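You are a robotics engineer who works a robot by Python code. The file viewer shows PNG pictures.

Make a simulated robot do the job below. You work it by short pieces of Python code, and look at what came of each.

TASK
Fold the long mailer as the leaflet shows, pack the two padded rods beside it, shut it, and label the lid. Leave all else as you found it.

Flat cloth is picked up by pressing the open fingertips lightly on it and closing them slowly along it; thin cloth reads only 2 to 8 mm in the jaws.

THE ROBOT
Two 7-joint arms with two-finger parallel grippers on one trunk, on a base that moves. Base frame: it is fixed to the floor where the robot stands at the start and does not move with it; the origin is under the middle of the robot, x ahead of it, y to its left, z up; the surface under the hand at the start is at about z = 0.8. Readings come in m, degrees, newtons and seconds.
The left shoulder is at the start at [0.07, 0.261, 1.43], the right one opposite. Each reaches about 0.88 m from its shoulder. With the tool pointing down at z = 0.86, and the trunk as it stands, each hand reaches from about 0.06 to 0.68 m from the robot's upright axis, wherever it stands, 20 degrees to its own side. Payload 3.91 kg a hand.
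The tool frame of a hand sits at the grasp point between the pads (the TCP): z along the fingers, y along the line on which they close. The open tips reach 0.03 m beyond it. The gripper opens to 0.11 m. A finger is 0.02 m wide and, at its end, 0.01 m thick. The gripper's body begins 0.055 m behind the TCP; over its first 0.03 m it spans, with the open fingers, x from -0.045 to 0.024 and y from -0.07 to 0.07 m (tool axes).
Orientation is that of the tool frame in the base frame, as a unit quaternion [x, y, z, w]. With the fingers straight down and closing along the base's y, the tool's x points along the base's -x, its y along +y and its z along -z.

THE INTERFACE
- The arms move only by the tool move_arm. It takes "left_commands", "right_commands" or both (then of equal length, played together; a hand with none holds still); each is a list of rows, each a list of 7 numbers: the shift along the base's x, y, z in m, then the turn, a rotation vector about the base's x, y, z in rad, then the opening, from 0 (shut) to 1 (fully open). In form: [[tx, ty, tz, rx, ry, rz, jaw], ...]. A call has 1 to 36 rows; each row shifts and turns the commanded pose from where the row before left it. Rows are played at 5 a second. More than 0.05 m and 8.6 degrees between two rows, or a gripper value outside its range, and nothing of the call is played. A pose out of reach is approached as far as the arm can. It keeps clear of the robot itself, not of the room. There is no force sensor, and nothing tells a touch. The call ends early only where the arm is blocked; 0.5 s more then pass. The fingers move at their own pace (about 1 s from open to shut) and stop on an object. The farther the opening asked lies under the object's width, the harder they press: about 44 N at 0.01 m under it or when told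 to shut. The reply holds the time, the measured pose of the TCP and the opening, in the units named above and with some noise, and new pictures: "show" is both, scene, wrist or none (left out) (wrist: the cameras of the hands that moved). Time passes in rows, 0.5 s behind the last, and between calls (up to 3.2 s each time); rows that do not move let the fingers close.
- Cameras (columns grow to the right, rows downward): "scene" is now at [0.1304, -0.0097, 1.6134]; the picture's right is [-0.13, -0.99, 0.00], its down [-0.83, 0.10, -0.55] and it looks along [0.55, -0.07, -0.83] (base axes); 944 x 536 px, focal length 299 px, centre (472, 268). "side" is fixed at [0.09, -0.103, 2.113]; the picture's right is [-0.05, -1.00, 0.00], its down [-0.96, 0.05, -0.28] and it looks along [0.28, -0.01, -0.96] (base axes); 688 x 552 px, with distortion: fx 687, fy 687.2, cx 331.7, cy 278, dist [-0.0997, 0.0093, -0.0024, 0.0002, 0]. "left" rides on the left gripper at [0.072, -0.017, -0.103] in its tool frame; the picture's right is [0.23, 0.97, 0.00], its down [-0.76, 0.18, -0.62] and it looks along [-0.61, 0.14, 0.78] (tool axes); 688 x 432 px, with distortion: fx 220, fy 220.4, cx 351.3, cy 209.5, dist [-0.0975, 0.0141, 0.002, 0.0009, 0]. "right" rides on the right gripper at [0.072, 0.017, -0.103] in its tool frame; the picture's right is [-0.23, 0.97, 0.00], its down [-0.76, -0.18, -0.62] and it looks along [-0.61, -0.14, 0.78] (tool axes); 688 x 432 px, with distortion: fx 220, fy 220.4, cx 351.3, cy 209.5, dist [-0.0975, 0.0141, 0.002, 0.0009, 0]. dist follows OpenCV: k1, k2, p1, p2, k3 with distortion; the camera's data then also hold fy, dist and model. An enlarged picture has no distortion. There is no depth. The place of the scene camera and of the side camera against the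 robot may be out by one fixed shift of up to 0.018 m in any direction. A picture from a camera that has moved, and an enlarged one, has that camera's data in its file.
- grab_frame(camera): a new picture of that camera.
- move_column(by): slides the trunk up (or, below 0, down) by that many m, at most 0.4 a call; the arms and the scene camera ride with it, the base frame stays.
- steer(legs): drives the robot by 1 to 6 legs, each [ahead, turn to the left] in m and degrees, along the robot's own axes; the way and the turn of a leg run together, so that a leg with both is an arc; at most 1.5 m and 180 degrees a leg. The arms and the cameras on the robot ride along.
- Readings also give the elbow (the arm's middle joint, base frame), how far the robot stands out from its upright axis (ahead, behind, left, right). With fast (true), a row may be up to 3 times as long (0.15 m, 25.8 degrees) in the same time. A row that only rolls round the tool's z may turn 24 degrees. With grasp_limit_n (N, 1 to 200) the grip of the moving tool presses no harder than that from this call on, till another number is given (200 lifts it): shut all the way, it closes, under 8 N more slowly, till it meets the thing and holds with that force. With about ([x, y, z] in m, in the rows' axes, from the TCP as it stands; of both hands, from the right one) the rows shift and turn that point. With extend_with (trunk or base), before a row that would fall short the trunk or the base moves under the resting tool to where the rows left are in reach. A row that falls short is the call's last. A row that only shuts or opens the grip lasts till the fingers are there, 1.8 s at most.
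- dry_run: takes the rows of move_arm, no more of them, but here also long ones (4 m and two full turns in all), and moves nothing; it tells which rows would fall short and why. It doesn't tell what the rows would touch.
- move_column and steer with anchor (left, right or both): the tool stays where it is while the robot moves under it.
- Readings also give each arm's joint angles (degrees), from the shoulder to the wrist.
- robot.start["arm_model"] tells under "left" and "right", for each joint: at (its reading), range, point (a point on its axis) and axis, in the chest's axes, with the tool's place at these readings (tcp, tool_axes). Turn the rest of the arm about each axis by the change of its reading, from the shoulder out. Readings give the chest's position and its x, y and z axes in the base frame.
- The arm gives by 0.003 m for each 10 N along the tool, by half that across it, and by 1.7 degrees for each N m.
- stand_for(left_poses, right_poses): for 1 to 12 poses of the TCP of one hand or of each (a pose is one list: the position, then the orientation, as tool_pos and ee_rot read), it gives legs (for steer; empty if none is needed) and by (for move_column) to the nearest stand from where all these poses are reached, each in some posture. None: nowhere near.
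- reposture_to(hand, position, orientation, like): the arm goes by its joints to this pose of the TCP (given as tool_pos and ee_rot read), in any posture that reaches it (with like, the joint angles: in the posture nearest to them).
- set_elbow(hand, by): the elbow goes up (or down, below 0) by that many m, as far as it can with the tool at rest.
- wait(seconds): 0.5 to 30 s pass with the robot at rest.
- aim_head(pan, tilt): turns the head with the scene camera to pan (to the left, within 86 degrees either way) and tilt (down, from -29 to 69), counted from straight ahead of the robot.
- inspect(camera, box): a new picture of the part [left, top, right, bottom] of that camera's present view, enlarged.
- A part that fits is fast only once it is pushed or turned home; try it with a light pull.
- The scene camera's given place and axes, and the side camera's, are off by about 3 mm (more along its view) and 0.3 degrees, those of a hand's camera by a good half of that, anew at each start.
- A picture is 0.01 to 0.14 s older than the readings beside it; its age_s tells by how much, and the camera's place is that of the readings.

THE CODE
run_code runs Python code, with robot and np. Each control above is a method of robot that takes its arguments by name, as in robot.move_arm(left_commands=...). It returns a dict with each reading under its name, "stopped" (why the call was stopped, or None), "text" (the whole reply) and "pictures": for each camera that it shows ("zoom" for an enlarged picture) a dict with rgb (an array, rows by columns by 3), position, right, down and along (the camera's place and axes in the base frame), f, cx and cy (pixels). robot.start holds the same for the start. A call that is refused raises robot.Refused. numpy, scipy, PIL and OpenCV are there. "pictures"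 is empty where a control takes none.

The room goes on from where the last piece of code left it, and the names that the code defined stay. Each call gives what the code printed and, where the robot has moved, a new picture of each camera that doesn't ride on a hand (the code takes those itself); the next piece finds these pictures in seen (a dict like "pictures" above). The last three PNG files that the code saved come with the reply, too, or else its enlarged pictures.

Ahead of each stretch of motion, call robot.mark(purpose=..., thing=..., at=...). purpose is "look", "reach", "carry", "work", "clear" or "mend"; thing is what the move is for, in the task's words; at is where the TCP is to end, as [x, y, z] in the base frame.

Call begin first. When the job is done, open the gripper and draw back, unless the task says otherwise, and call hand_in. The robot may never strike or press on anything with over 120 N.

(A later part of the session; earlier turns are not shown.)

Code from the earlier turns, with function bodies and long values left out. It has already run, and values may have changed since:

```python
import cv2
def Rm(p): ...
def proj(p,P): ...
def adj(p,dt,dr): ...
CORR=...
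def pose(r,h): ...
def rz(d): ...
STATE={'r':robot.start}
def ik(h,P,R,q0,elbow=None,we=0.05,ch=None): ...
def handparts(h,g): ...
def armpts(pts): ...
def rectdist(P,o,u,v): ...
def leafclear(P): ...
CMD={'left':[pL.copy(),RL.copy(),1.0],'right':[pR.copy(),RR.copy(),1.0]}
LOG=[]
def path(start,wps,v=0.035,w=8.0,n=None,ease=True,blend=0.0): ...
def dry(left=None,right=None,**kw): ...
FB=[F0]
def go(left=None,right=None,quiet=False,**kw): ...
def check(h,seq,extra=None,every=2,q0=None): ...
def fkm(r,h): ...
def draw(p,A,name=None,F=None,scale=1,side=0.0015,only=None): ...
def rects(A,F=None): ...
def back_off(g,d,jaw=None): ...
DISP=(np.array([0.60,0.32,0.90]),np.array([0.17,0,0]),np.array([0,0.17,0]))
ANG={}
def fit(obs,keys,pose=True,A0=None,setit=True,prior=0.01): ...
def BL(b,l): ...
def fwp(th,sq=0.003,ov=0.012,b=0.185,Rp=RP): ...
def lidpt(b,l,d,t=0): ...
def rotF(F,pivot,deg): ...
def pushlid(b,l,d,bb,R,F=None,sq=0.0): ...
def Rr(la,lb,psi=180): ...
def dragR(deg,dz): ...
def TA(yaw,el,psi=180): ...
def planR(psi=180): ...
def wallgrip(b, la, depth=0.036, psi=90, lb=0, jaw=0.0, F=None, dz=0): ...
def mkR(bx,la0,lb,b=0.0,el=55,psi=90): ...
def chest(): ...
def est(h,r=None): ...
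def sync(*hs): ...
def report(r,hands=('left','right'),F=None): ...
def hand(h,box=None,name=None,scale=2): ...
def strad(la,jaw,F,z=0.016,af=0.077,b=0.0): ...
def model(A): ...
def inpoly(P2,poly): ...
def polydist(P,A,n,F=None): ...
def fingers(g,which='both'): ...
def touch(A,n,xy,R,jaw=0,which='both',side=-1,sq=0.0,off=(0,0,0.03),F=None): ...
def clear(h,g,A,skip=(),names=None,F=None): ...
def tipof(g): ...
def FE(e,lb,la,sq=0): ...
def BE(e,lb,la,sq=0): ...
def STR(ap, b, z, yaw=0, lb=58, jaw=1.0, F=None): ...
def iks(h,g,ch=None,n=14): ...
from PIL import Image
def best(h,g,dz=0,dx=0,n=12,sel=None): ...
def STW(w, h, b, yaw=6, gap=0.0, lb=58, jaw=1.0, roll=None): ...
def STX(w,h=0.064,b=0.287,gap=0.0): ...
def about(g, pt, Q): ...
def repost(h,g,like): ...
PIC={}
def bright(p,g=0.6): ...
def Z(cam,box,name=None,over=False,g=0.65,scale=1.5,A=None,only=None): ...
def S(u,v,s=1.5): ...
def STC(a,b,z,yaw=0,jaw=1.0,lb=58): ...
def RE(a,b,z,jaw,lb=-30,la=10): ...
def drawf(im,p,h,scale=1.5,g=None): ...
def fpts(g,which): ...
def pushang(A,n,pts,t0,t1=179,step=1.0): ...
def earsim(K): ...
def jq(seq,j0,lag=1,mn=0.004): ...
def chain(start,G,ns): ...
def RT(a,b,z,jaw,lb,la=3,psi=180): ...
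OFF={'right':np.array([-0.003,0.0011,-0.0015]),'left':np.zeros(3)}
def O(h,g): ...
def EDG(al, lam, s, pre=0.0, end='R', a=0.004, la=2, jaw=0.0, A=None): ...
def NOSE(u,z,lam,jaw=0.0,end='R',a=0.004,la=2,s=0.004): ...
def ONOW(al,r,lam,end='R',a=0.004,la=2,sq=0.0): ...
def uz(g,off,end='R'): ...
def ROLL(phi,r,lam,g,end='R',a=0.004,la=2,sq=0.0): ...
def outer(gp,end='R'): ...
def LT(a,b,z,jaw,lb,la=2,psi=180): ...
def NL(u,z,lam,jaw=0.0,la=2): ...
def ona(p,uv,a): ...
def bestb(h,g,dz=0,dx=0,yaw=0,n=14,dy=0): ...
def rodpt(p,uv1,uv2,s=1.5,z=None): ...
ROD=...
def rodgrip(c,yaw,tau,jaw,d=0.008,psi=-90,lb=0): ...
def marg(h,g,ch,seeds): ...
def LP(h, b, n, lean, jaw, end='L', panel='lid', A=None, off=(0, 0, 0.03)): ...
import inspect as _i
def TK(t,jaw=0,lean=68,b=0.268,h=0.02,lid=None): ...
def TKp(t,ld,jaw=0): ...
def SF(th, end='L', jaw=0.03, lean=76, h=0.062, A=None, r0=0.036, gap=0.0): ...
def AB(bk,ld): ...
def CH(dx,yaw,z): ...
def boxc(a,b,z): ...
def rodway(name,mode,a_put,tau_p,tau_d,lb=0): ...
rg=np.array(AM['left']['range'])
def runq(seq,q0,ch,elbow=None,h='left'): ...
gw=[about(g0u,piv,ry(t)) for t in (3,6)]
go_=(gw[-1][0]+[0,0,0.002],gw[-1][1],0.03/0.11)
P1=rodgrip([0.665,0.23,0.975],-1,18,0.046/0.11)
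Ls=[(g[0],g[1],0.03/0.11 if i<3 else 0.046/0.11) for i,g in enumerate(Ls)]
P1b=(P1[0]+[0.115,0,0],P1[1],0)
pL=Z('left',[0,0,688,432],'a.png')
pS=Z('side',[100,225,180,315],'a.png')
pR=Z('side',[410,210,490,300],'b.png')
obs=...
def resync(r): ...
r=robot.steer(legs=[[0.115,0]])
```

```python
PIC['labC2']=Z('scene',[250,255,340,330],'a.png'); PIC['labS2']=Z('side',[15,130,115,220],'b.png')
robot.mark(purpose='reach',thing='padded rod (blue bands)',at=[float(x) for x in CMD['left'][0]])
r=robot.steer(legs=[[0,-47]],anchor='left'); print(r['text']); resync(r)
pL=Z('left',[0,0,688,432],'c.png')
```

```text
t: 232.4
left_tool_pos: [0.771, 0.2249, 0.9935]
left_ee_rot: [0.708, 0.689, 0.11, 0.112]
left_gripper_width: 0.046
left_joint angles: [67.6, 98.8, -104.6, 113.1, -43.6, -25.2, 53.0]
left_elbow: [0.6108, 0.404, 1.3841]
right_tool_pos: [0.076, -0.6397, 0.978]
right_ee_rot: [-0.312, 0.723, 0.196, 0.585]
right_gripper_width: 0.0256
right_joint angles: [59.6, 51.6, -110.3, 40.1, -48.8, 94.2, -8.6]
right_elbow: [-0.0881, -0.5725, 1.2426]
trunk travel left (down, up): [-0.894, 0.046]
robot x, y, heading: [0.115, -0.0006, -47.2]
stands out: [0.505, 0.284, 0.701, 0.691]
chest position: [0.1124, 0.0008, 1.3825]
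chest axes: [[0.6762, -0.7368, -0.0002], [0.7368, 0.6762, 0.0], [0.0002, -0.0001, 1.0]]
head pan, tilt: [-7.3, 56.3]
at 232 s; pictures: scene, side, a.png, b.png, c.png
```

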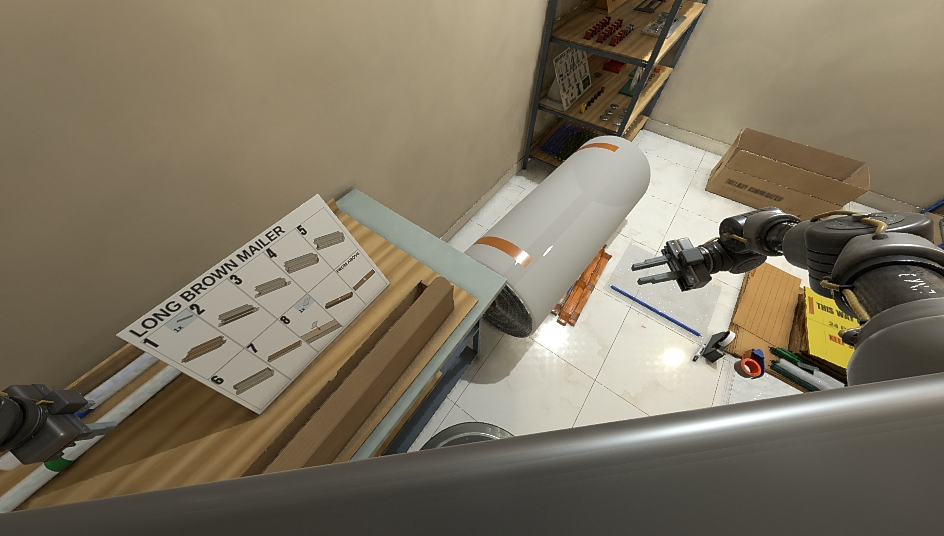

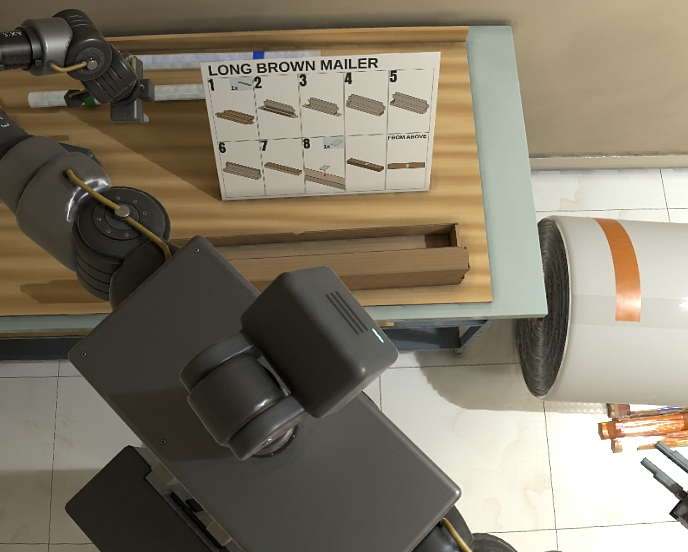

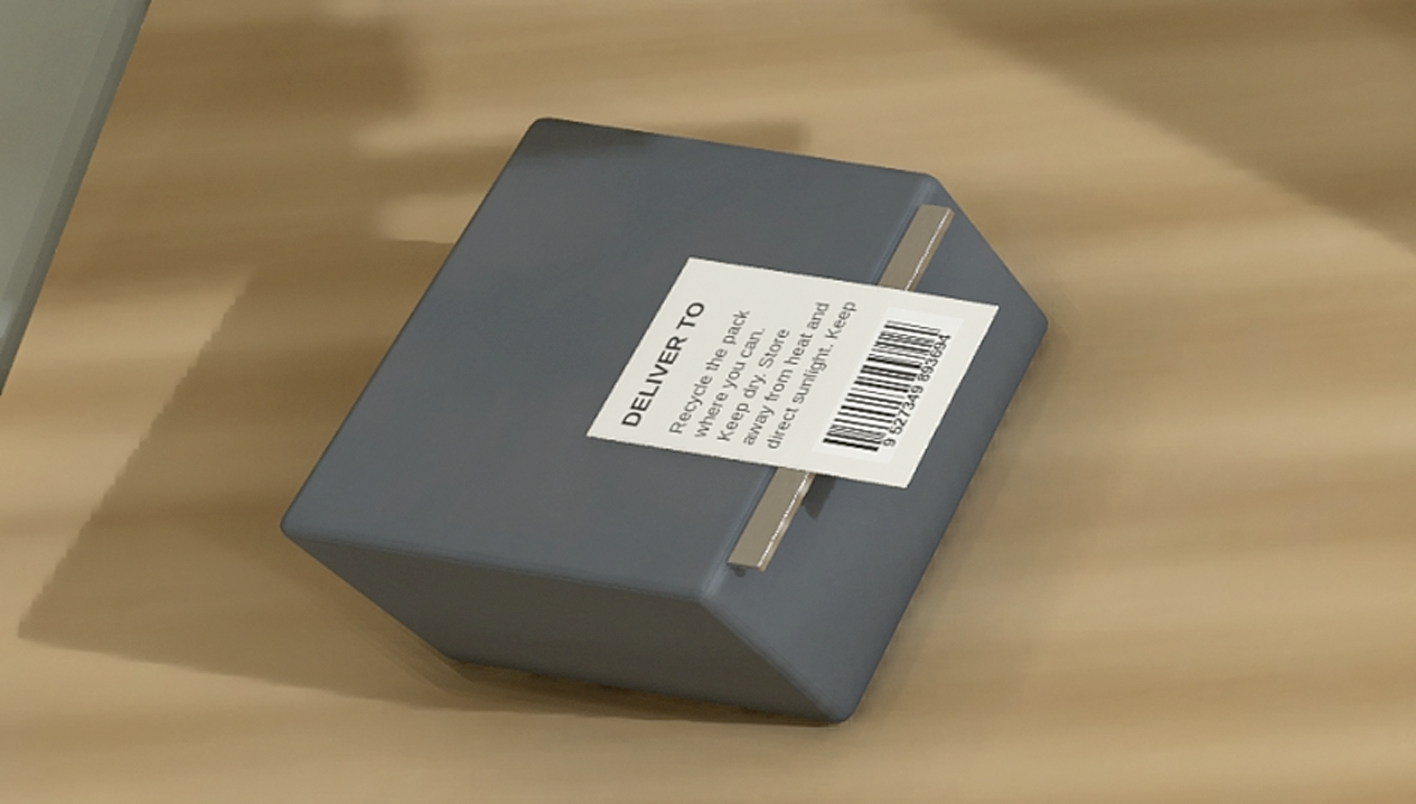

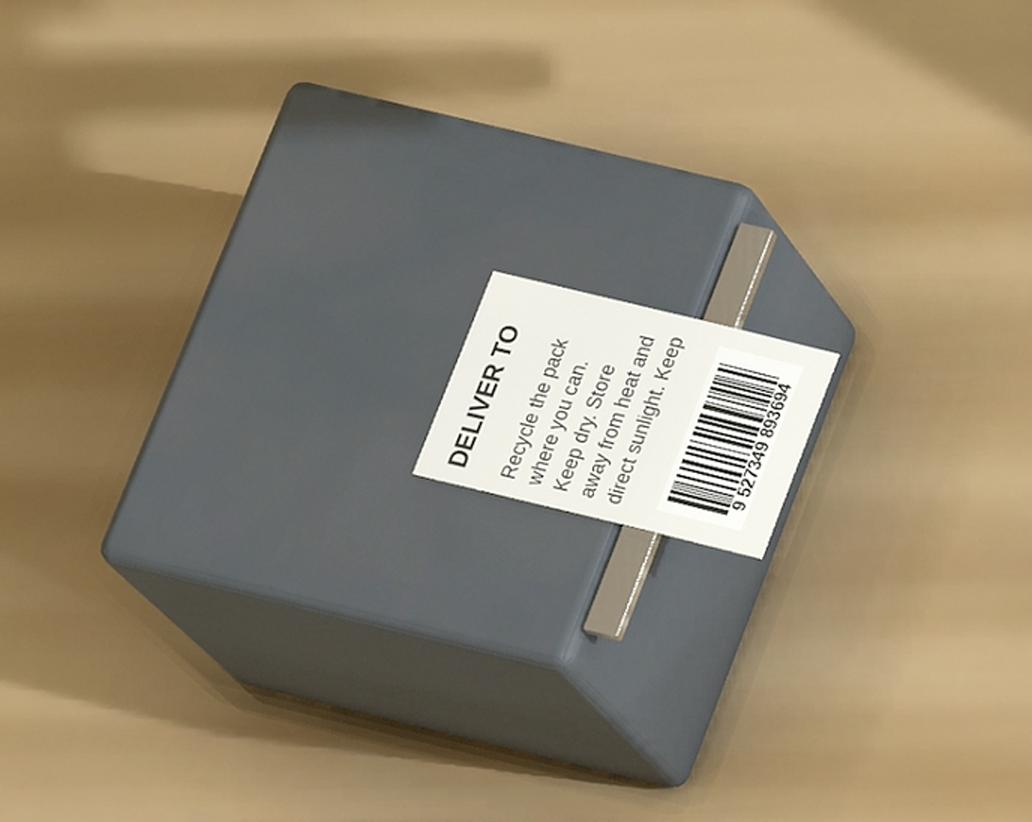

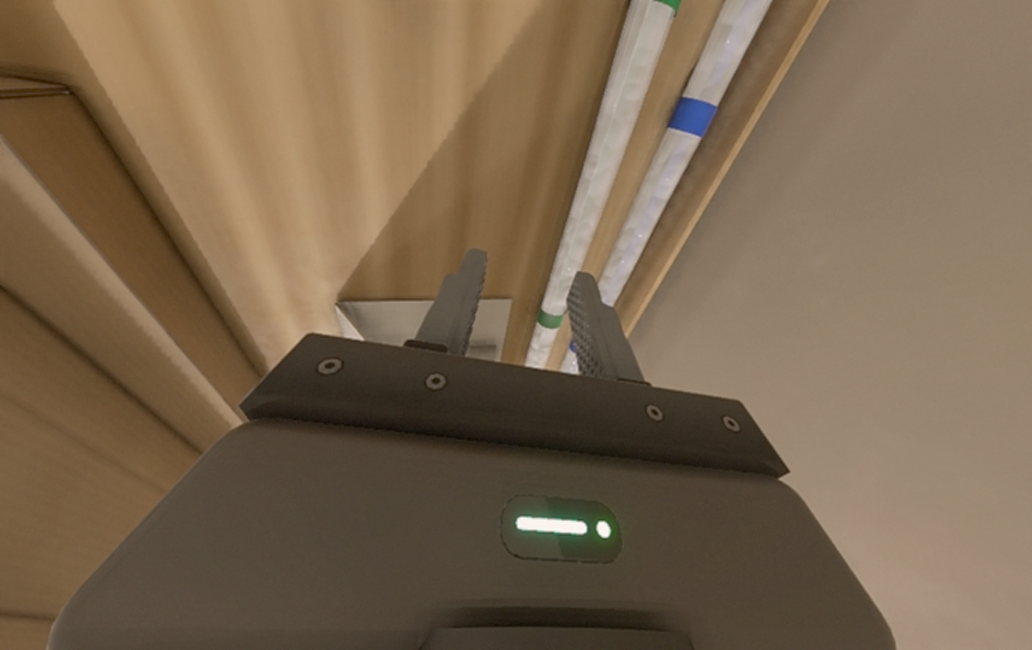

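```python
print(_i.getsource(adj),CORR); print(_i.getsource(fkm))
def drawrod(im,p,c,yaw,scale=1.5,col=(255,0,0),L=0.566,rad=0.0165,Rr_=None):
    u=(rz(yaw) if Rr_ is None else Rr_)@[0,1,0]; c=np.array(c); s=np.linspace(-L/2,L/2,60); X=c+np.outer(s,u); o=np.array(p['position'])
    v=(c-o)-((c-o)@u)*u; D=np.linalg.norm(v); v/=D; n=np.cross(u,v); al=np.arcsin(min(0.99,rad/D))
    def line(X):
        uv=(proj(p,X)+0.5)*scale-0.5; Q=(X-o)@Rm(p).T; ok=(Q[:,2]>0.02)&(np.hypot(Q[:,0],Q[:,1])<2.2*Q[:,2])
        for k in range(len(X)-1):
            if ok[k] and ok[k+1]: cv2.line(im,tuple(np.round(uv[k]*16).astype(int)),tuple(np.round(uv[k+1]*16).astype(int)),col,1,cv2.LINE_AA,4)
    for sg in (1,-1): line(X+rad*(sg*n*np.cos(al)-v*np.sin(al)))
    for s_ in (-L/2,0,L/2):
        t=np.linspace(-np.pi/2,np.pi/2,20); line(c+s_*u+rad*(np.outer(np.sin(t),n)-np.outer(np.cos(t),v)))
    return im
im=draw(bright(pL),ANG,scale=1.5)
for n,(c,y) in ROD.items(): drawrod(im,pL,c,y)
Image.fromarray(im).save('a.png')
p=Z('side',[60,50,200,150]); im=cv2.resize(bright(p)['rgb'],None,fx=1.5,fy=1.5); drawf(im,p,'left'); Image.fromarray(im).save('b.png')
```

```text
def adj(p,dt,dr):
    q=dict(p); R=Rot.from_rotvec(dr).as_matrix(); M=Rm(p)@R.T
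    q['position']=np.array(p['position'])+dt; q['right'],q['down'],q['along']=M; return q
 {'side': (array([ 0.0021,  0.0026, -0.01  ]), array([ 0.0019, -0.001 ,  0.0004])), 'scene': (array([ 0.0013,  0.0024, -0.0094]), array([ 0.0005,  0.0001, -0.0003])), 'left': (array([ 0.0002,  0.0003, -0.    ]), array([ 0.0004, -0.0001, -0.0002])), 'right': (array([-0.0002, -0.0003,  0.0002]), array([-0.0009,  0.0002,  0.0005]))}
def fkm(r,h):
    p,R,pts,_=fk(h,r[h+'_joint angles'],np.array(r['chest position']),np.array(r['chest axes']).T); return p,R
at 232 s; pictures: a.png, b.png
```

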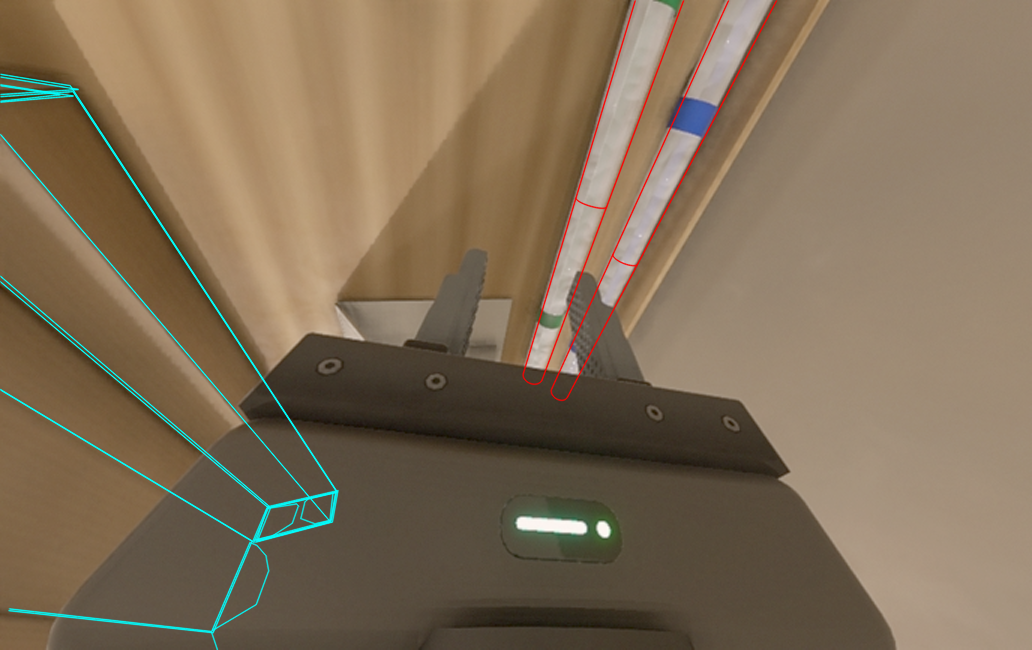

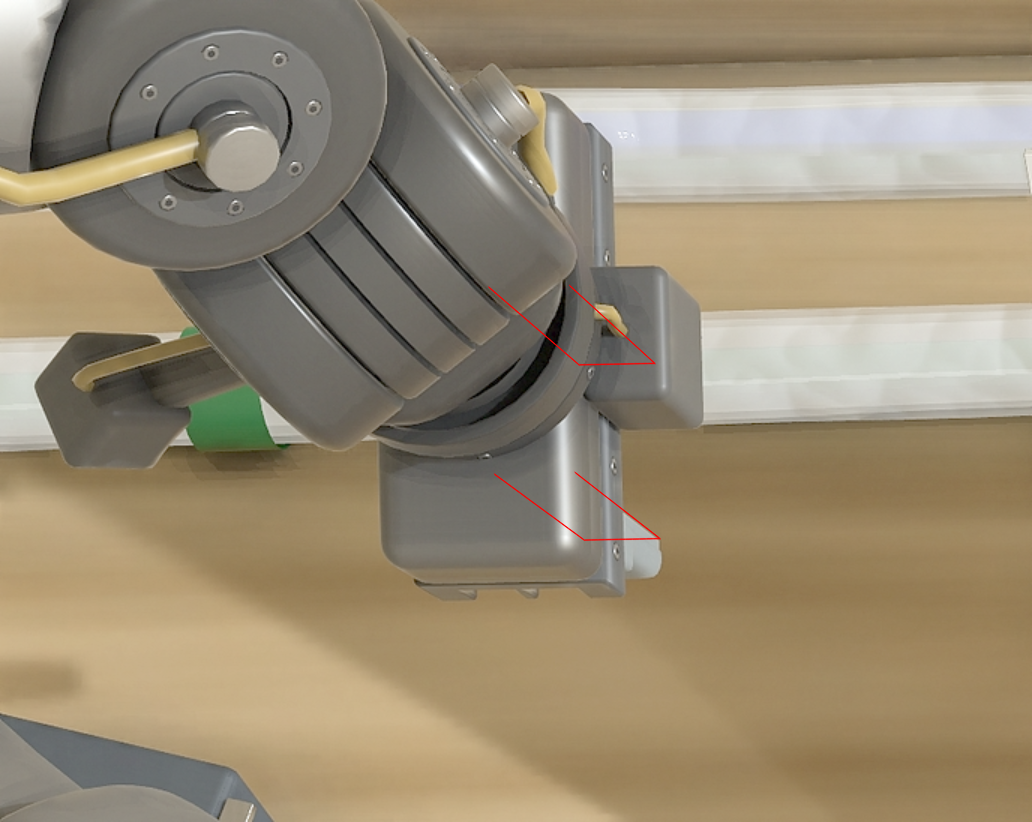

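```python
BY=np.degrees(np.arctan2(FB[0][1][1,0],FB[0][1][0,0]))
cB,yB=ROD['blue']; JO=0.046/0.11
gB=rodgrip(cB,yB,11,JO)
pB=back_off(gB,0.045)
midB=rodgrip([0.915,0.19,0.915],yB,16,JO)
RS=path(CMD['left'],[midB,pB],v=0.04,blend=0.8)
def rodpts(c,yaw):
    u=rz(yaw)@[0,1,0]; return np.array(c)+np.outer(np.linspace(-0.283,0.283,40),u)
def rodc(g,d=0.008): return g[0]+g[1]@[0,0,0.03-d]
def rodline(g): return rodc(g)+np.outer(np.linspace(-0.283,0.283,60),g[1][:,0])
def carry(c,y,tau0,aput,tput,first):
    g=lambda cc,yy,t:rodgrip(cc,yy,t,0.0)
    W_=[g(c+[-0.004,0.004,0.045],y,tau0+2),g([0.885,0.33,0.925],-1,20),g([0.83,0.425,0.95],-4,18),g([0.72,0.425,0.95],-6,4),g([0.665,0.33,0.945],-5,-8),g([0.645,0.15,0.93],-2,-13),g([0.59,-0.02,0.915],BY,-15),g(boxc(0.03,0,0.092),BY,tput)]
    return W_
CW=carry(cB,yB,11,-0.02,-15,True)
CS=path((gB[0],gB[1],0),CW,v=0.045,w=8,blend=0.9)
print(len(RS),len(CS))
R_=rects(ANG)
PL=(np.array([0.639,0.098,0.812]),np.array([0,-0.42,0]),np.array([0.19,0,0]))
q=check('left',RS+[gB])
for i,g in enumerate(CS):
    X=rodline(g); q,e,er,pts=ik('left',g[0],g[1],q); ap=armpts(pts); hp=np.vstack([v@g[1].T+g[0] for v in handparts('left',0.033).values()])
    print(i,rodc(g).round(3),'rod: leaf %.0f disp %.0f box %.0f'%((leafclear(X)-0.018)*1e3,(rectdist(X,*DISP).min()-0.018)*1e3,(min(rectdist(X,*R_[n]).min() for n in ('front','lid','tuck','sfL','sfR','owL','owR'))-0.018)*1e3),'| hand leaf %.0f lid %.0f arm %.0f/%.0f'%(leafclear(hp)*1e3,min(rectdist(hp,*R_[n]).min() for n in('lid','tuck'))*1e3,leafclear(ap)*1e3,rectdist(ap,*R_['tuck']).min()*1e3),q.round(0).astype(int).tolist(),round(e,3))
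dry(left=RS+[gB]+CS)
```

```text
8 24
left end q [  56.   51. -114.   25.  -34.   24.   42.] elbow [0.696 0.16  1.228]
  f--z -0.000@8; f+-z 0.011@8
0 [0.965 0.168 0.843] rod: leaf 240 disp 190 box 391 | hand leaf 93 lid 417 arm 65/265 [59, 57, -110, 36, -36, 16, 40] 0.0
1 [0.955 0.185 0.868] rod: leaf 219 disp 174 box 382 | hand leaf 89 lid 405 arm 82/283 [62, 66, -108, 50, -37, 8, 41] 0.0
2 [0.939 0.217 0.886] rod: leaf 198 disp 155 box 368 | hand leaf 97 lid 386 arm 105/293 [63, 74, -108, 61, -35, 3, 41] 0.0
3 [0.921 0.255 0.899] rod: leaf 176 disp 135 box 353 | hand leaf 119 lid 366 arm 135/300 [62, 81, -108, 69, -32, 0, 41] 0.0
4 [0.903 0.293 0.912] rod: leaf 155 disp 116 box 338 | hand leaf 149 lid 349 arm 170/307 [61, 87, -109, 75, -28, -2, 40] 0.0
5 [0.884 0.331 0.924] rod: leaf 133 disp 98 box 323 | hand leaf 184 lid 337 arm 208/314 [60, 93, -111, 79, -24, -3, 38] 0.0
6 [0.863 0.368 0.935] rod: leaf 105 disp 80 box 299 | hand leaf 223 lid 327 arm 246/319 [59, 97, -112, 81, -21, 0, 35] 0.0
7 [0.84  0.403 0.944] rod: leaf 78 disp 61 box 274 | hand leaf 261 lid 320 arm 282/325 [58, 102, -114, 82, -18, 3, 32] 0.0
8 [0.806 0.422 0.949] rod: leaf 54 disp 39 box 239 | hand leaf 281 lid 307 arm 304/329 [56, 105, -115, 85, -19, 5, 30] 0.0
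9 [0.762 0.425 0.95 ] rod: leaf 31 disp 32 box 194 | hand leaf 280 lid 281 arm 310/331 [54, 107, -114, 89, -23, 6, 29] 0.0
10 [0.723 0.413 0.949] rod: leaf 23 disp 31 box 156 | hand leaf 266 lid 249 arm 302/323 [52, 108, -112, 94, -29, 6, 30] 0.0
11 [0.695 0.382 0.948] rod: leaf 25 disp 30 box 133 | hand leaf 236 lid 215 arm 277/309 [52, 107, -108, 100, -35, 3, 34] 0.0
12 [0.675 0.343 0.945] rod: leaf 37 disp 27 box 117 | hand leaf 197 lid 186 arm 241/298 [52, 105, -105, 104, -42, 2, 39] 0.0
13 [0.662 0.301 0.943] rod: leaf 41 disp 24 box 107 | hand leaf 156 lid 167 arm 207/287 [53, 102, -102, 108, -48, -1, 46] 0.0
14 [0.657 0.258 0.939] rod: leaf 39 disp 21 box 103 | hand leaf 114 lid 161 arm 172/281 [54, 97, -100, 111, -52, -3, 53] 0.0
15 [0.652 0.214 0.935] rod: leaf 38 disp 17 box 99 | hand leaf 72 lid 158 arm 140/278 [56, 92, -98, 113, -56, -4, 61] 0.0
16 [0.646 0.17  0.932] rod: leaf 38 disp 14 box 95 | hand leaf 34 lid 154 arm 113/276 [58, 87, -97, 114, -59, -5, 68] 0.0
17 [0.637 0.127 0.928] rod: leaf 43 disp 10 box 88 | hand leaf 26 lid 145 arm 97/269 [59, 81, -96, 115, -61, -6, 75] 0.0
18 [0.624 0.085 0.924] rod: leaf 51 disp 6 box 78 | hand leaf 33 lid 133 arm 95/259 [60, 75, -95, 116, -63, -7, 82] 0.0
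19 [0.61  0.043 0.921] rod: leaf 61 disp 3 box 67 | hand leaf 42 lid 120 arm 96/248 [61, 69, -94, 116, -65, -8, 89] 0.0
20 [0.595 0.003 0.917] rod: leaf 71 disp 21 box 55 | hand leaf 53 lid 105 arm 101/235 [62, 63, -94, 115, -66, -9, 95] 0.0
21 [ 0.569 -0.029  0.911] rod: leaf 89 disp 57 box 36 | hand leaf 72 lid 80 arm 112/214 [61, 57, -94, 116, -67, -11, 102] 0.0
22 [ 0.538 -0.048  0.906] rod: leaf 114 disp 90 box 26 | hand leaf 96 lid 49 arm 131/188 [60, 53, -94, 118, -67, -14, 108] 0.0
23 [ 0.522 -0.057  0.903] rod: leaf 126 disp 106 box 29 | hand leaf 108 lid 35 arm 128/175 [60, 50, -95, 119, -67, -16, 110] 0.0
left n 33 max step 0.045 6.0
every row is in reach
at 232 s; pictures: scene, side
```

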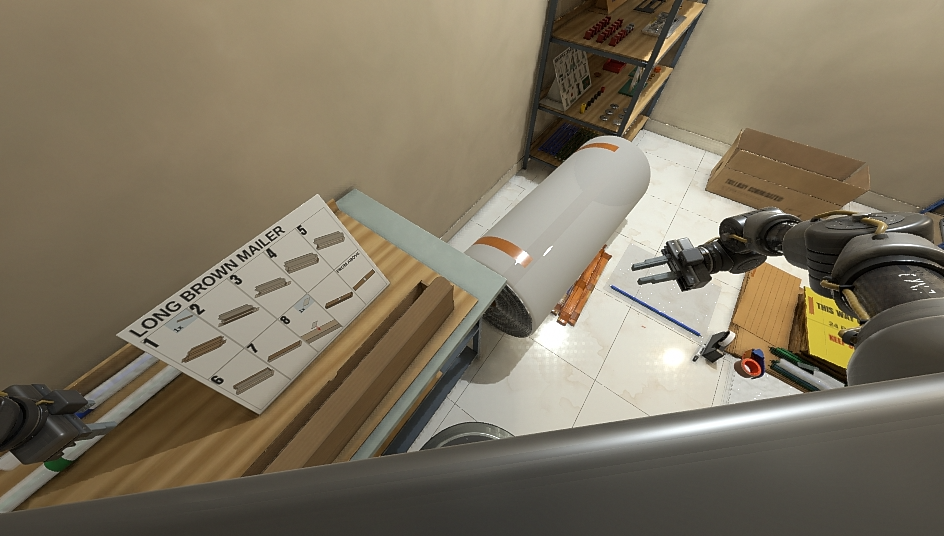

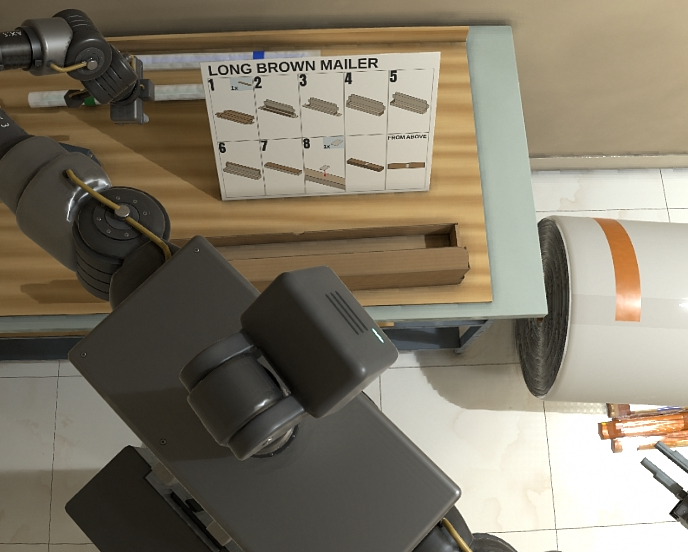

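```python
robot.mark(purpose='reach',thing='padded rod (blue bands)',at=[float(x) for x in gB[0]])
r=go(left=RS)
pL=Z('left',[200,0,520,300]); im=cv2.resize(bright(pL)['rgb'],None,fx=1.5,fy=1.5)
for n,(c,y) in ROD.items(): drawrod(im,pL,c,y)
Image.fromarray(im).save('a.png')
p=Z('side',[40,20,340,130]); im=cv2.resize(bright(p)['rgb'],None,fx=1.5,fy=1.5)
for n,(c,y) in ROD.items(): drawrod(im,p,c,y)
Image.fromarray(im).save('b.png')
```

```text
left tip [0.4685 0.2198 0.0484] give mm [-0.6  1.4 -1.9] rot [-0.   0.2  0.3] w 0.046 q [62, 62, -104, 44, -42, 11, 38] elb [0.7  0.21 1.28]
right tip [-0.4008 -0.5584  0.1592] give mm [ 0.3 -0.1 -0.8] rot [-0.1  0.1  0.1] w 0.0256 q [60, 52, -110, 40, -49, 94, -9] elb [-0.09 -0.57  1.24]
t 234.5 chest [0.1124, 0.0006, 1.3825] stopped None
at 234 s; pictures: scene, side, a.png, b.png
```

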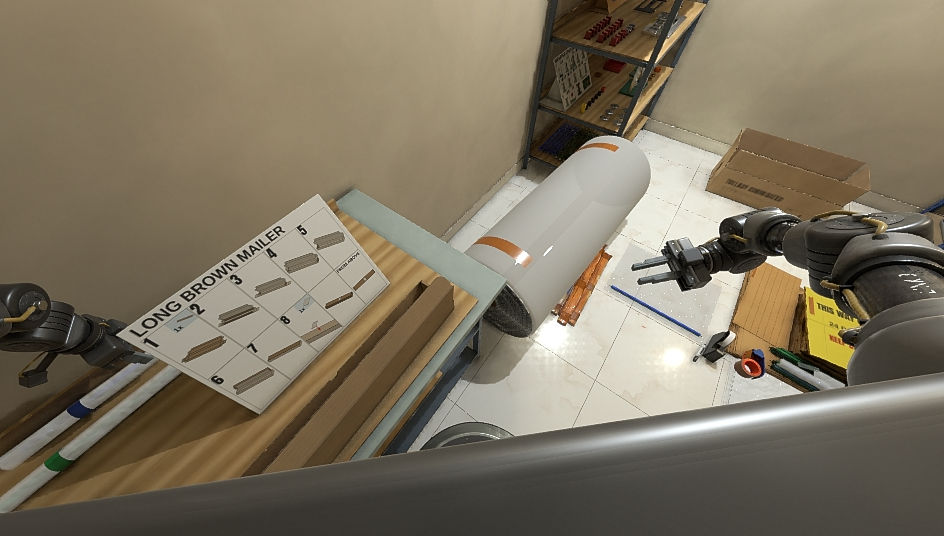

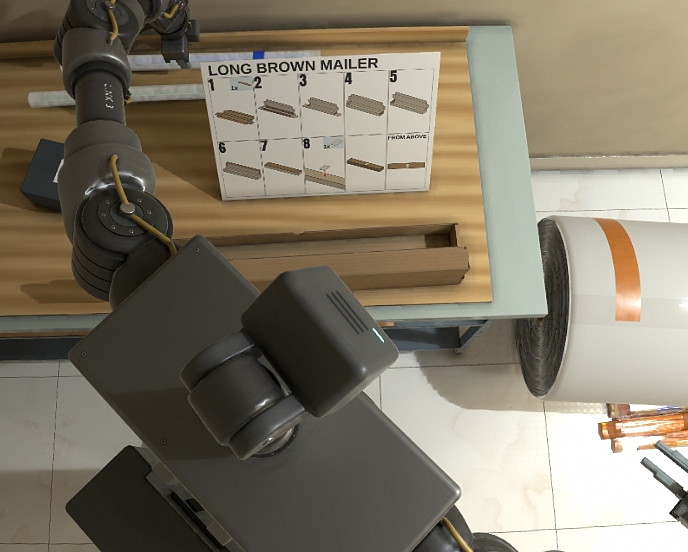

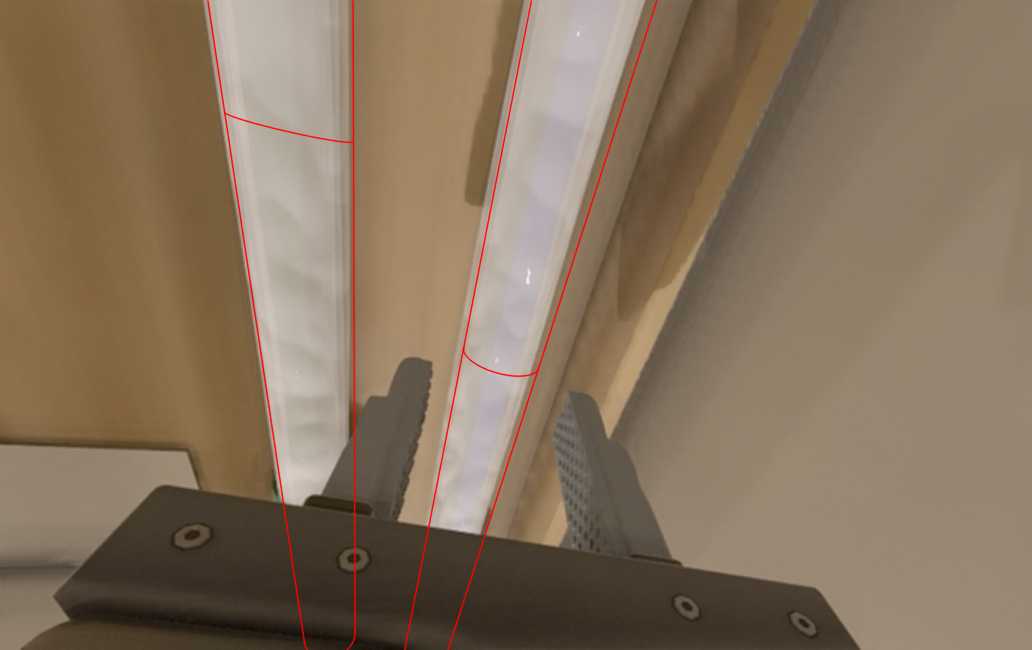

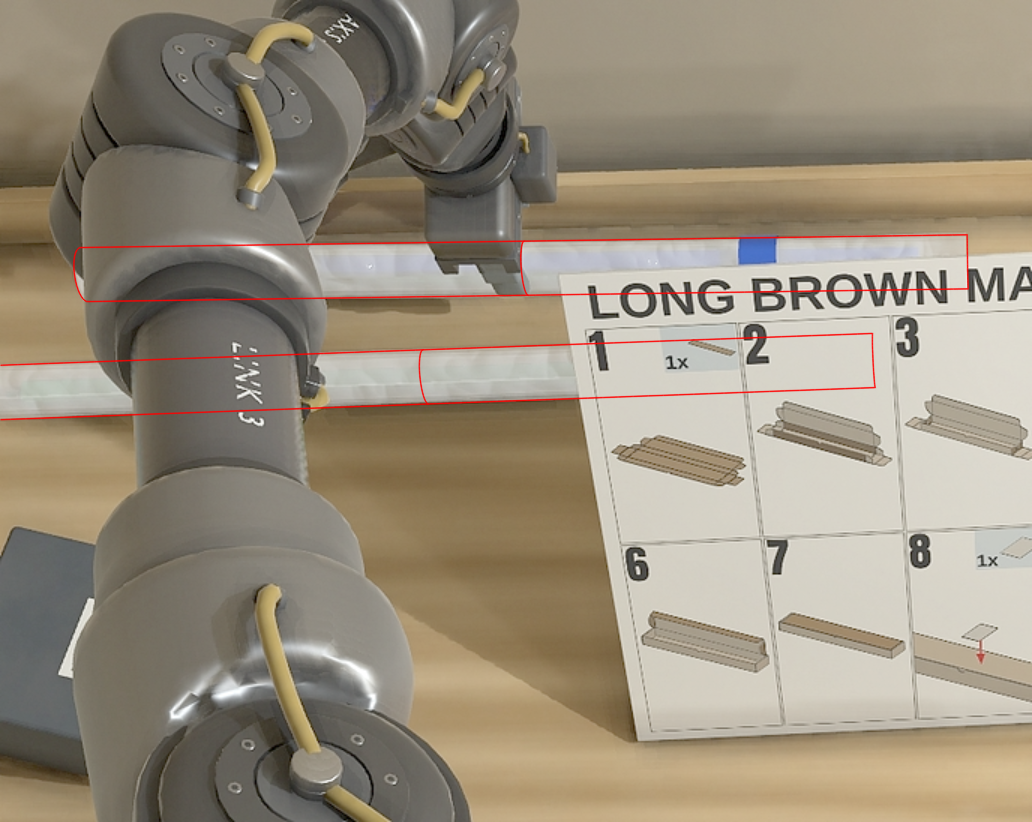

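```python
OFF['left']=np.array([0,-0.001,0.002])
g=O('left',gB)
D=path(CMD['left'],[g],n=4)
dry(left=D)
r=go(left=D,quiet=True); report(r,('left',))
r=go(left=[(g[0],g[1],0.0)],grasp_limit_n=30); 
up=O('left',rodgrip(cB+[-0.004,0.004,0.045],yB,13,0.0))
robot.mark(purpose='carry',thing='padded rod (blue bands)',at=[float(x) for x in rodgrip(boxc(-0.02,0,0.018),BY,-15,0)[0]])
r=go(left=path(CMD['left'],[up],n=4))
P,R=est('left'); ge=(P,R,0)
def showrod(cam,box,name,g=None,over=False):
    p=Z(cam,box); im=draw(bright(p),ANG,scale=1.5) if over else cv2.resize(bright(p)['rgb'],None,fx=1.5,fy=1.5,interpolation=cv2.INTER_CUBIC)
    P,R=est('left'); drawrod(im,p,rodc((P,R)),0,Rr_=R@np.array([[0,1,0],[1,0,0],[0,0,-1]])); Image.fromarray(im).save(name); return p
showrod('left',[200,0,520,300],'a.png'); showrod('side',[40,0,340,130],'b.png')
```

```text
left n 4 max step 0.0146 0.0
every row is in reach
left tip [0.4765 0.2168 0.0082] give mm [-1.2 -0.3  0. ] rot [-0.   0.1  0.2] w 0.046 q [56, 52, -112, 26, -35, 23, 41] elb [0.7  0.16 1.23]
t 235.7 chest [0.1111, 0.0012, 1.3821] stopped None
left tip [0.4761 0.2161 0.0082] give mm [-1.6 -0.8  0. ] rot [-0.1  0.2 -0.4] w 0.035 q [56, 52, -112, 26, -35, 22, 40] elb [0.7  0.16 1.23]
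right tip [-0.4009 -0.5581  0.16  ] give mm [ 0.2  0.3 -0. ] rot [-0.1  0.   0.1] w 0.0256 q [60, 52, -110, 40, -49, 94, -9] elb [-0.09 -0.58  1.24]
t 236.9 chest [0.1112, 0.0011, 1.3822] stopped None
left tip [0.4732 0.2201 0.0506] give mm [-0.8 -0.9 -2.7] rot [ 0.   0.1 -0.2] w 0.035 q [63, 63, -107, 47, -39, 9, 40] elb [0.71 0.22 1.28]
right tip [-0.4009 -0.5582  0.1601] give mm [0.1 0.1 0.1] rot [-0.1  0.   0.1] w 0.0256 q [60, 52, -110, 40, -49, 94, -9] elb [-0.09 -0.58  1.24]
t 238.7 chest [0.1114, 0.0012, 1.3822] stopped None
at 239 s; pictures: scene, side, a.png, b.png
```

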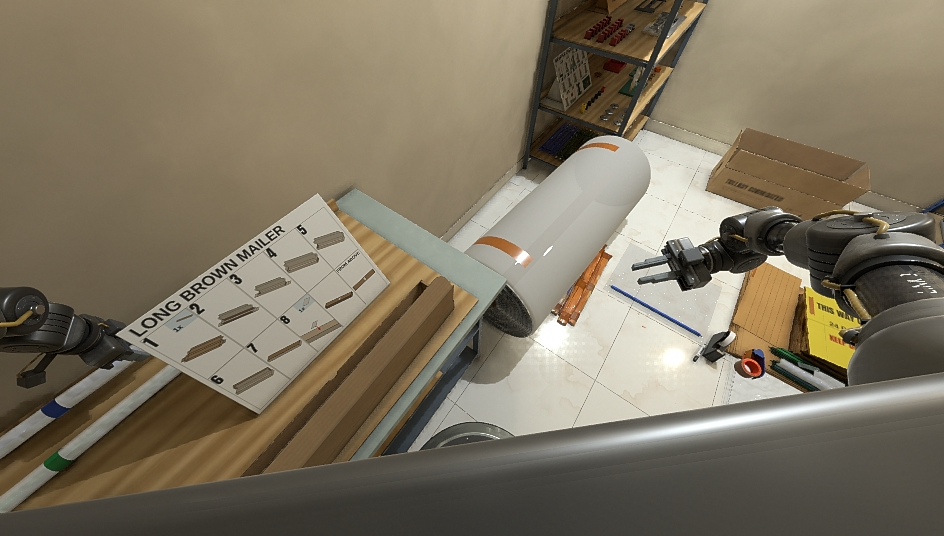

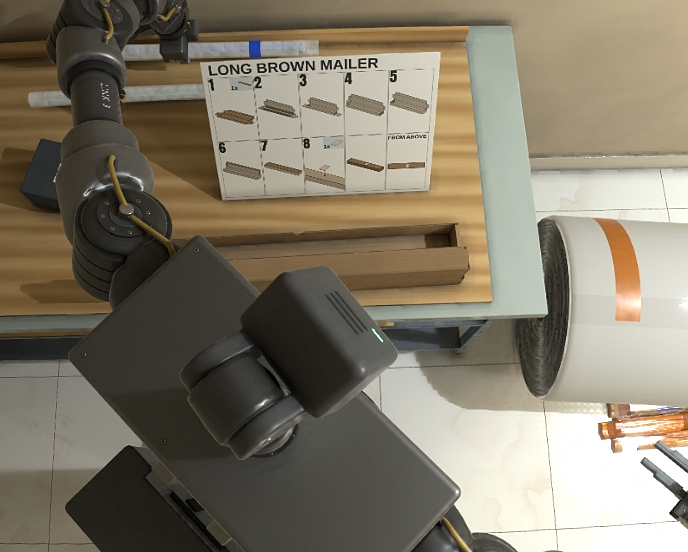

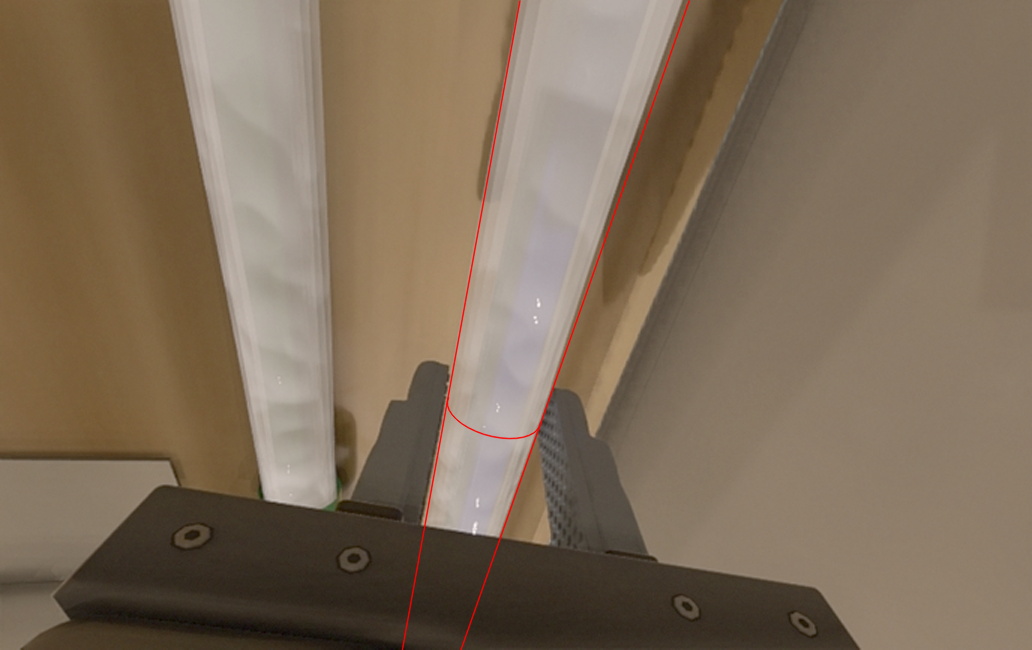

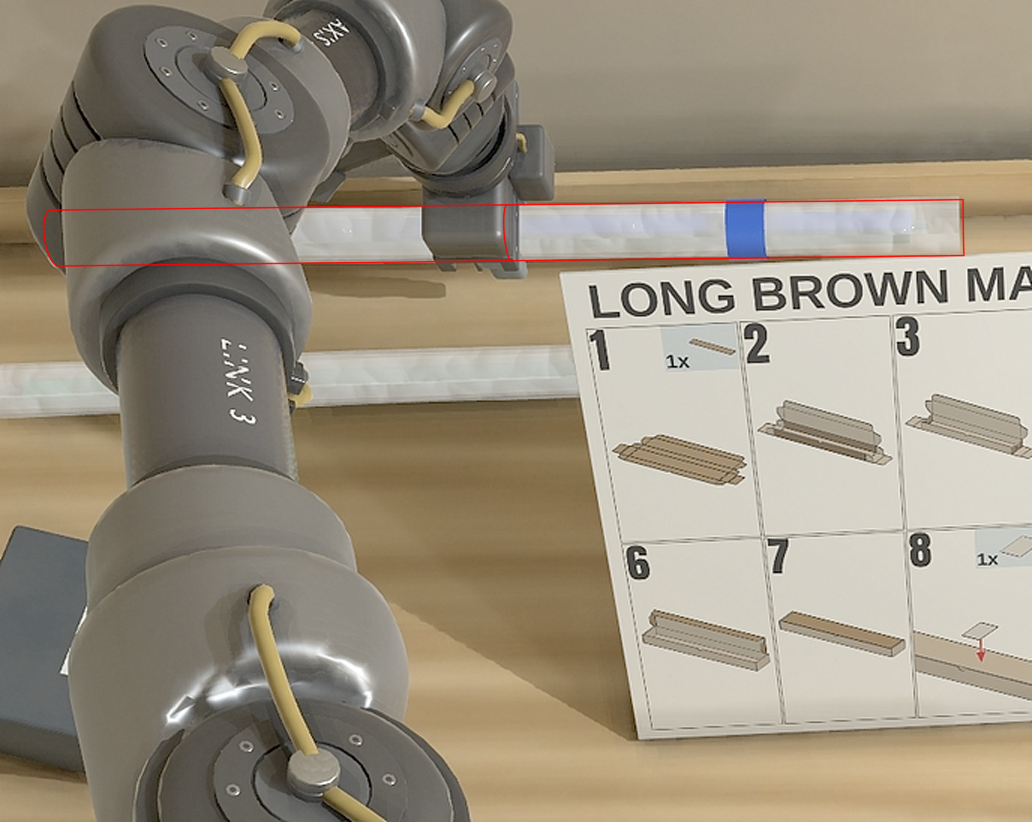

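```python
def carryW(tput,aend):
    g=lambda cc,yy,t:O('left',rodgrip(cc,yy,t,0.0))
    return [g([0.885,0.335,0.93],-1,20),g([0.83,0.44,0.96],-4,18),g([0.715,0.44,0.96],-6,4),g([0.655,0.335,0.955],-5,-8),g([0.632,0.15,0.945],-2,-13),g([0.575,-0.025,0.925],BY,-15),g(boxc(aend,0,0.088),BY,tput)]
def audit(CS,q=None):
    q=np.array(STATE['r']['left_joint angles']) if q is None else q; R_=rects(ANG); w={}
    for i,g in enumerate(CS):
        X=rodline(g); q,e,er,pts=ik('left',g[0],g[1],q); ap=armpts(pts); hp=np.vstack([v@g[1].T+g[0] for v in handparts('left',0.036).values()])
        d={'rod-leaf':leafclear(X)-0.018,'rod-disp':rectdist(X,*DISP).min()-0.018,'rod-box':min(rectdist(X,*R_[n]).min() for n in ('front','lid','tuck','sfL','sfR','owL','owR'))-0.018,'hand-leaf':leafclear(hp),'hand-lid':min(rectdist(hp,*R_[n]).min() for n in('lid','tuck')),'arm-leaf':leafclear(ap),'arm-tuck':rectdist(ap,*R_['tuck']).min(),'marg':np.minimum(q-rg[:,0],rg[:,1]-q).min()/1000}
        for k,v in d.items():
            if v<w.get(k,(9,))[0]: w[k]=(v,i)
    print({k:(round(v[0]*1000),v[1]) for k,v in w.items()}); return q
CS=path(CMD['left'],carryW(-15,0.018),v=0.04,w=8,blend=0.9)
audit(CS); dry(left=CS)
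r=go(left=CS)
showrod('left',[0,0,688,432],'a.png',over=True); showrod('side',[400,200,510,320],'b.png',over=True)
```

```text
{'rod-leaf': (39, 12), 'rod-disp': (19, 21), 'rod-box': (20, 26), 'hand-leaf': (44, 19), 'hand-lid': (24, 26), 'arm-leaf': (87, 0), 'arm-tuck': (165, 26), 'marg': (14, 24)}
left n 27 max step 0.0388 5.0
every row is in reach
left tip [ 0.0159 -0.0002  0.0842] give mm [-0.1  0.8  1.9] rot [-0.1 -0.2  0.1] w 0.0349 q [55, 49, -89, 120, -71, -18, 112] elb [0.7  0.14 1.23]
right tip [-0.4015 -0.5581  0.1598] give mm [-0.5  0.2 -0.2] rot [-0.1  0.1  0.1] w 0.0256 q [60, 52, -110, 40, -49, 94, -9] elb [-0.09 -0.58  1.24]
t 244.7 chest [0.1113, 0.0013, 1.3834] stopped None
at 245 s; pictures: scene, side, a.png, b.png
```

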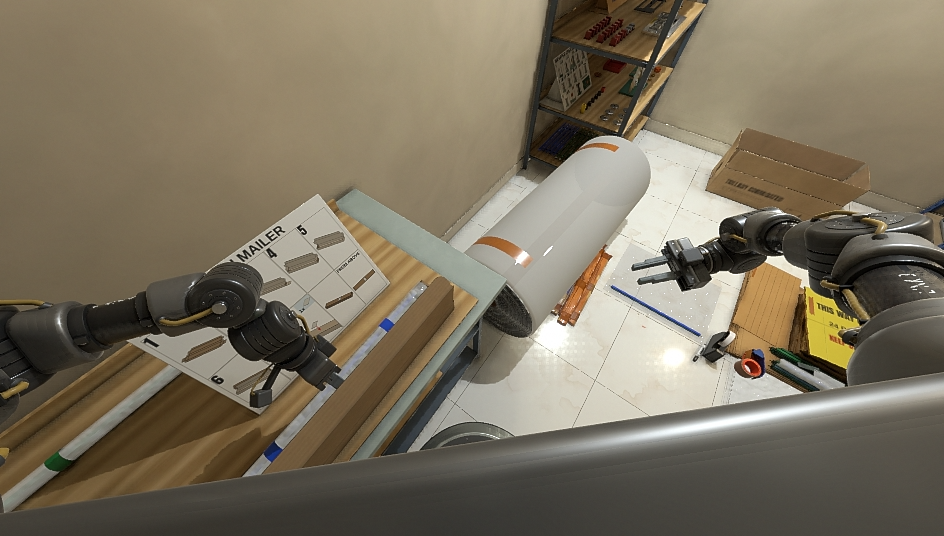

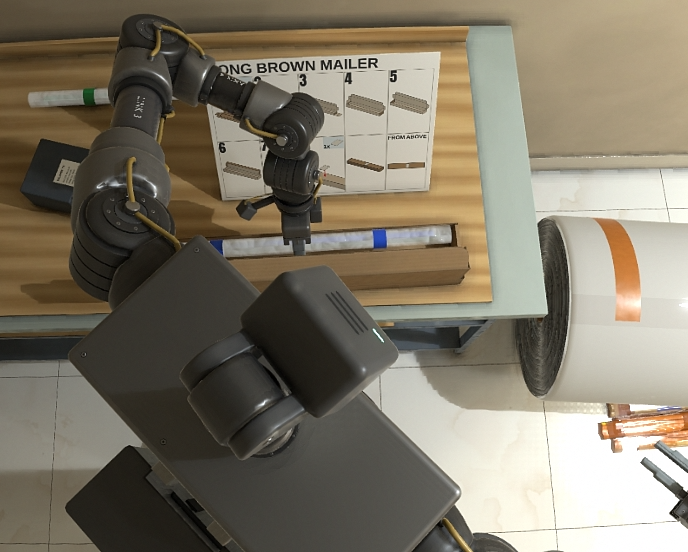

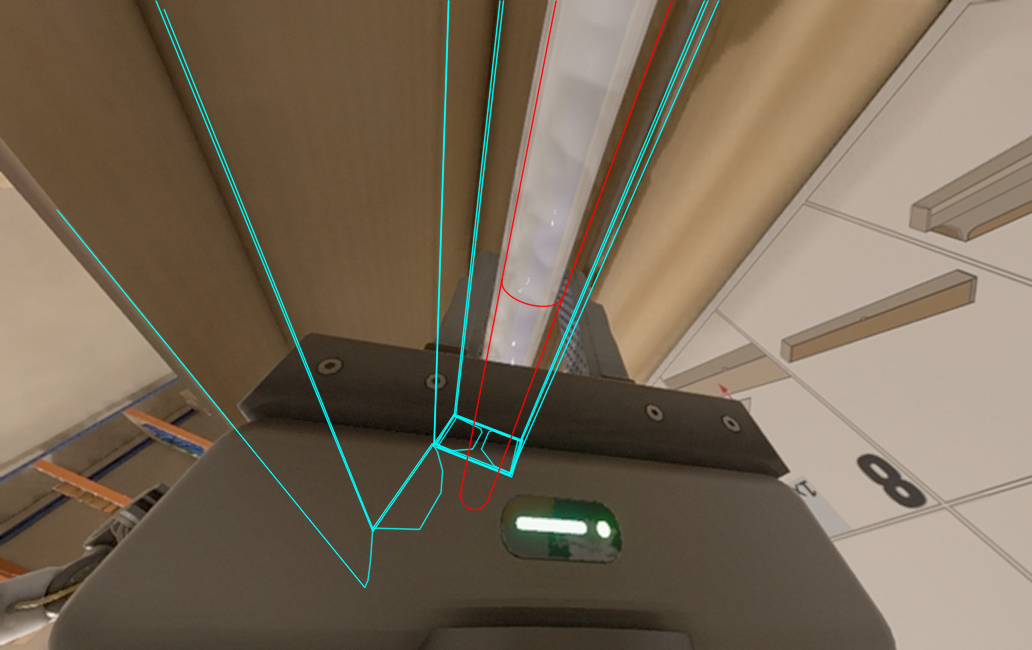

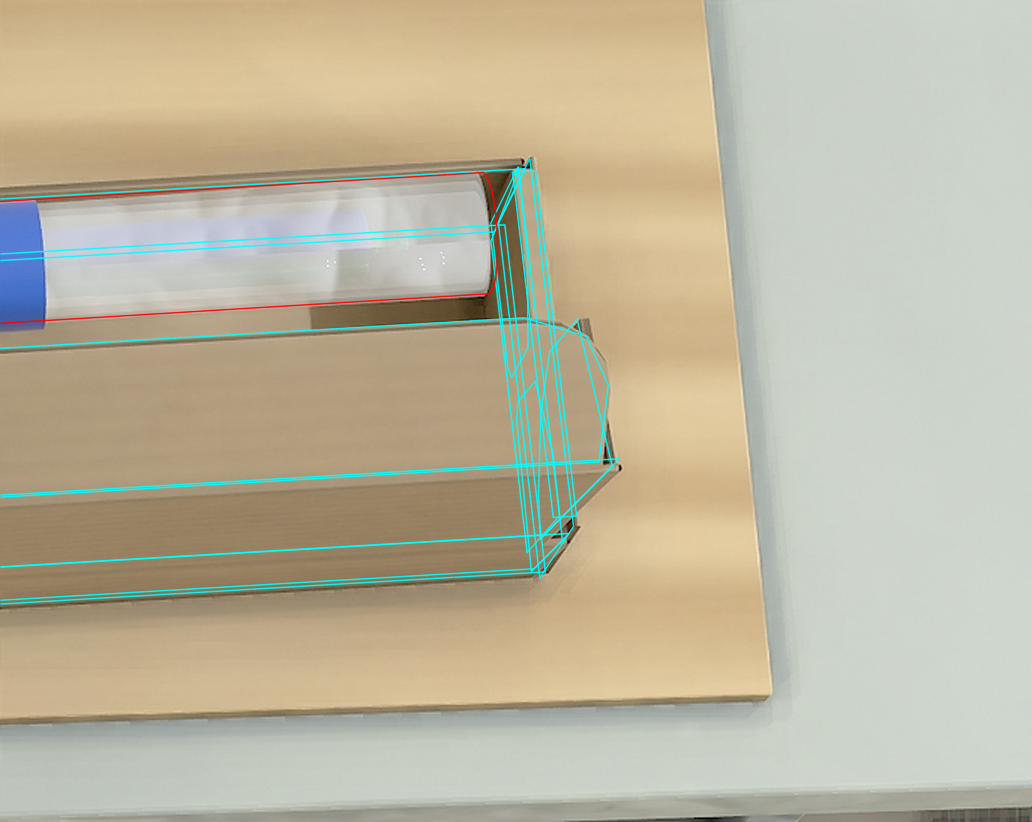

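```python
showrod('left',[200,0,520,300],'a.png',over=False); showrod('scene',[220,260,470,490],'b.png',over=True); showrod('side',[200,200,480,300],'c.png')
```

```text
at 245 s; pictures: a.png, b.png, c.png
```

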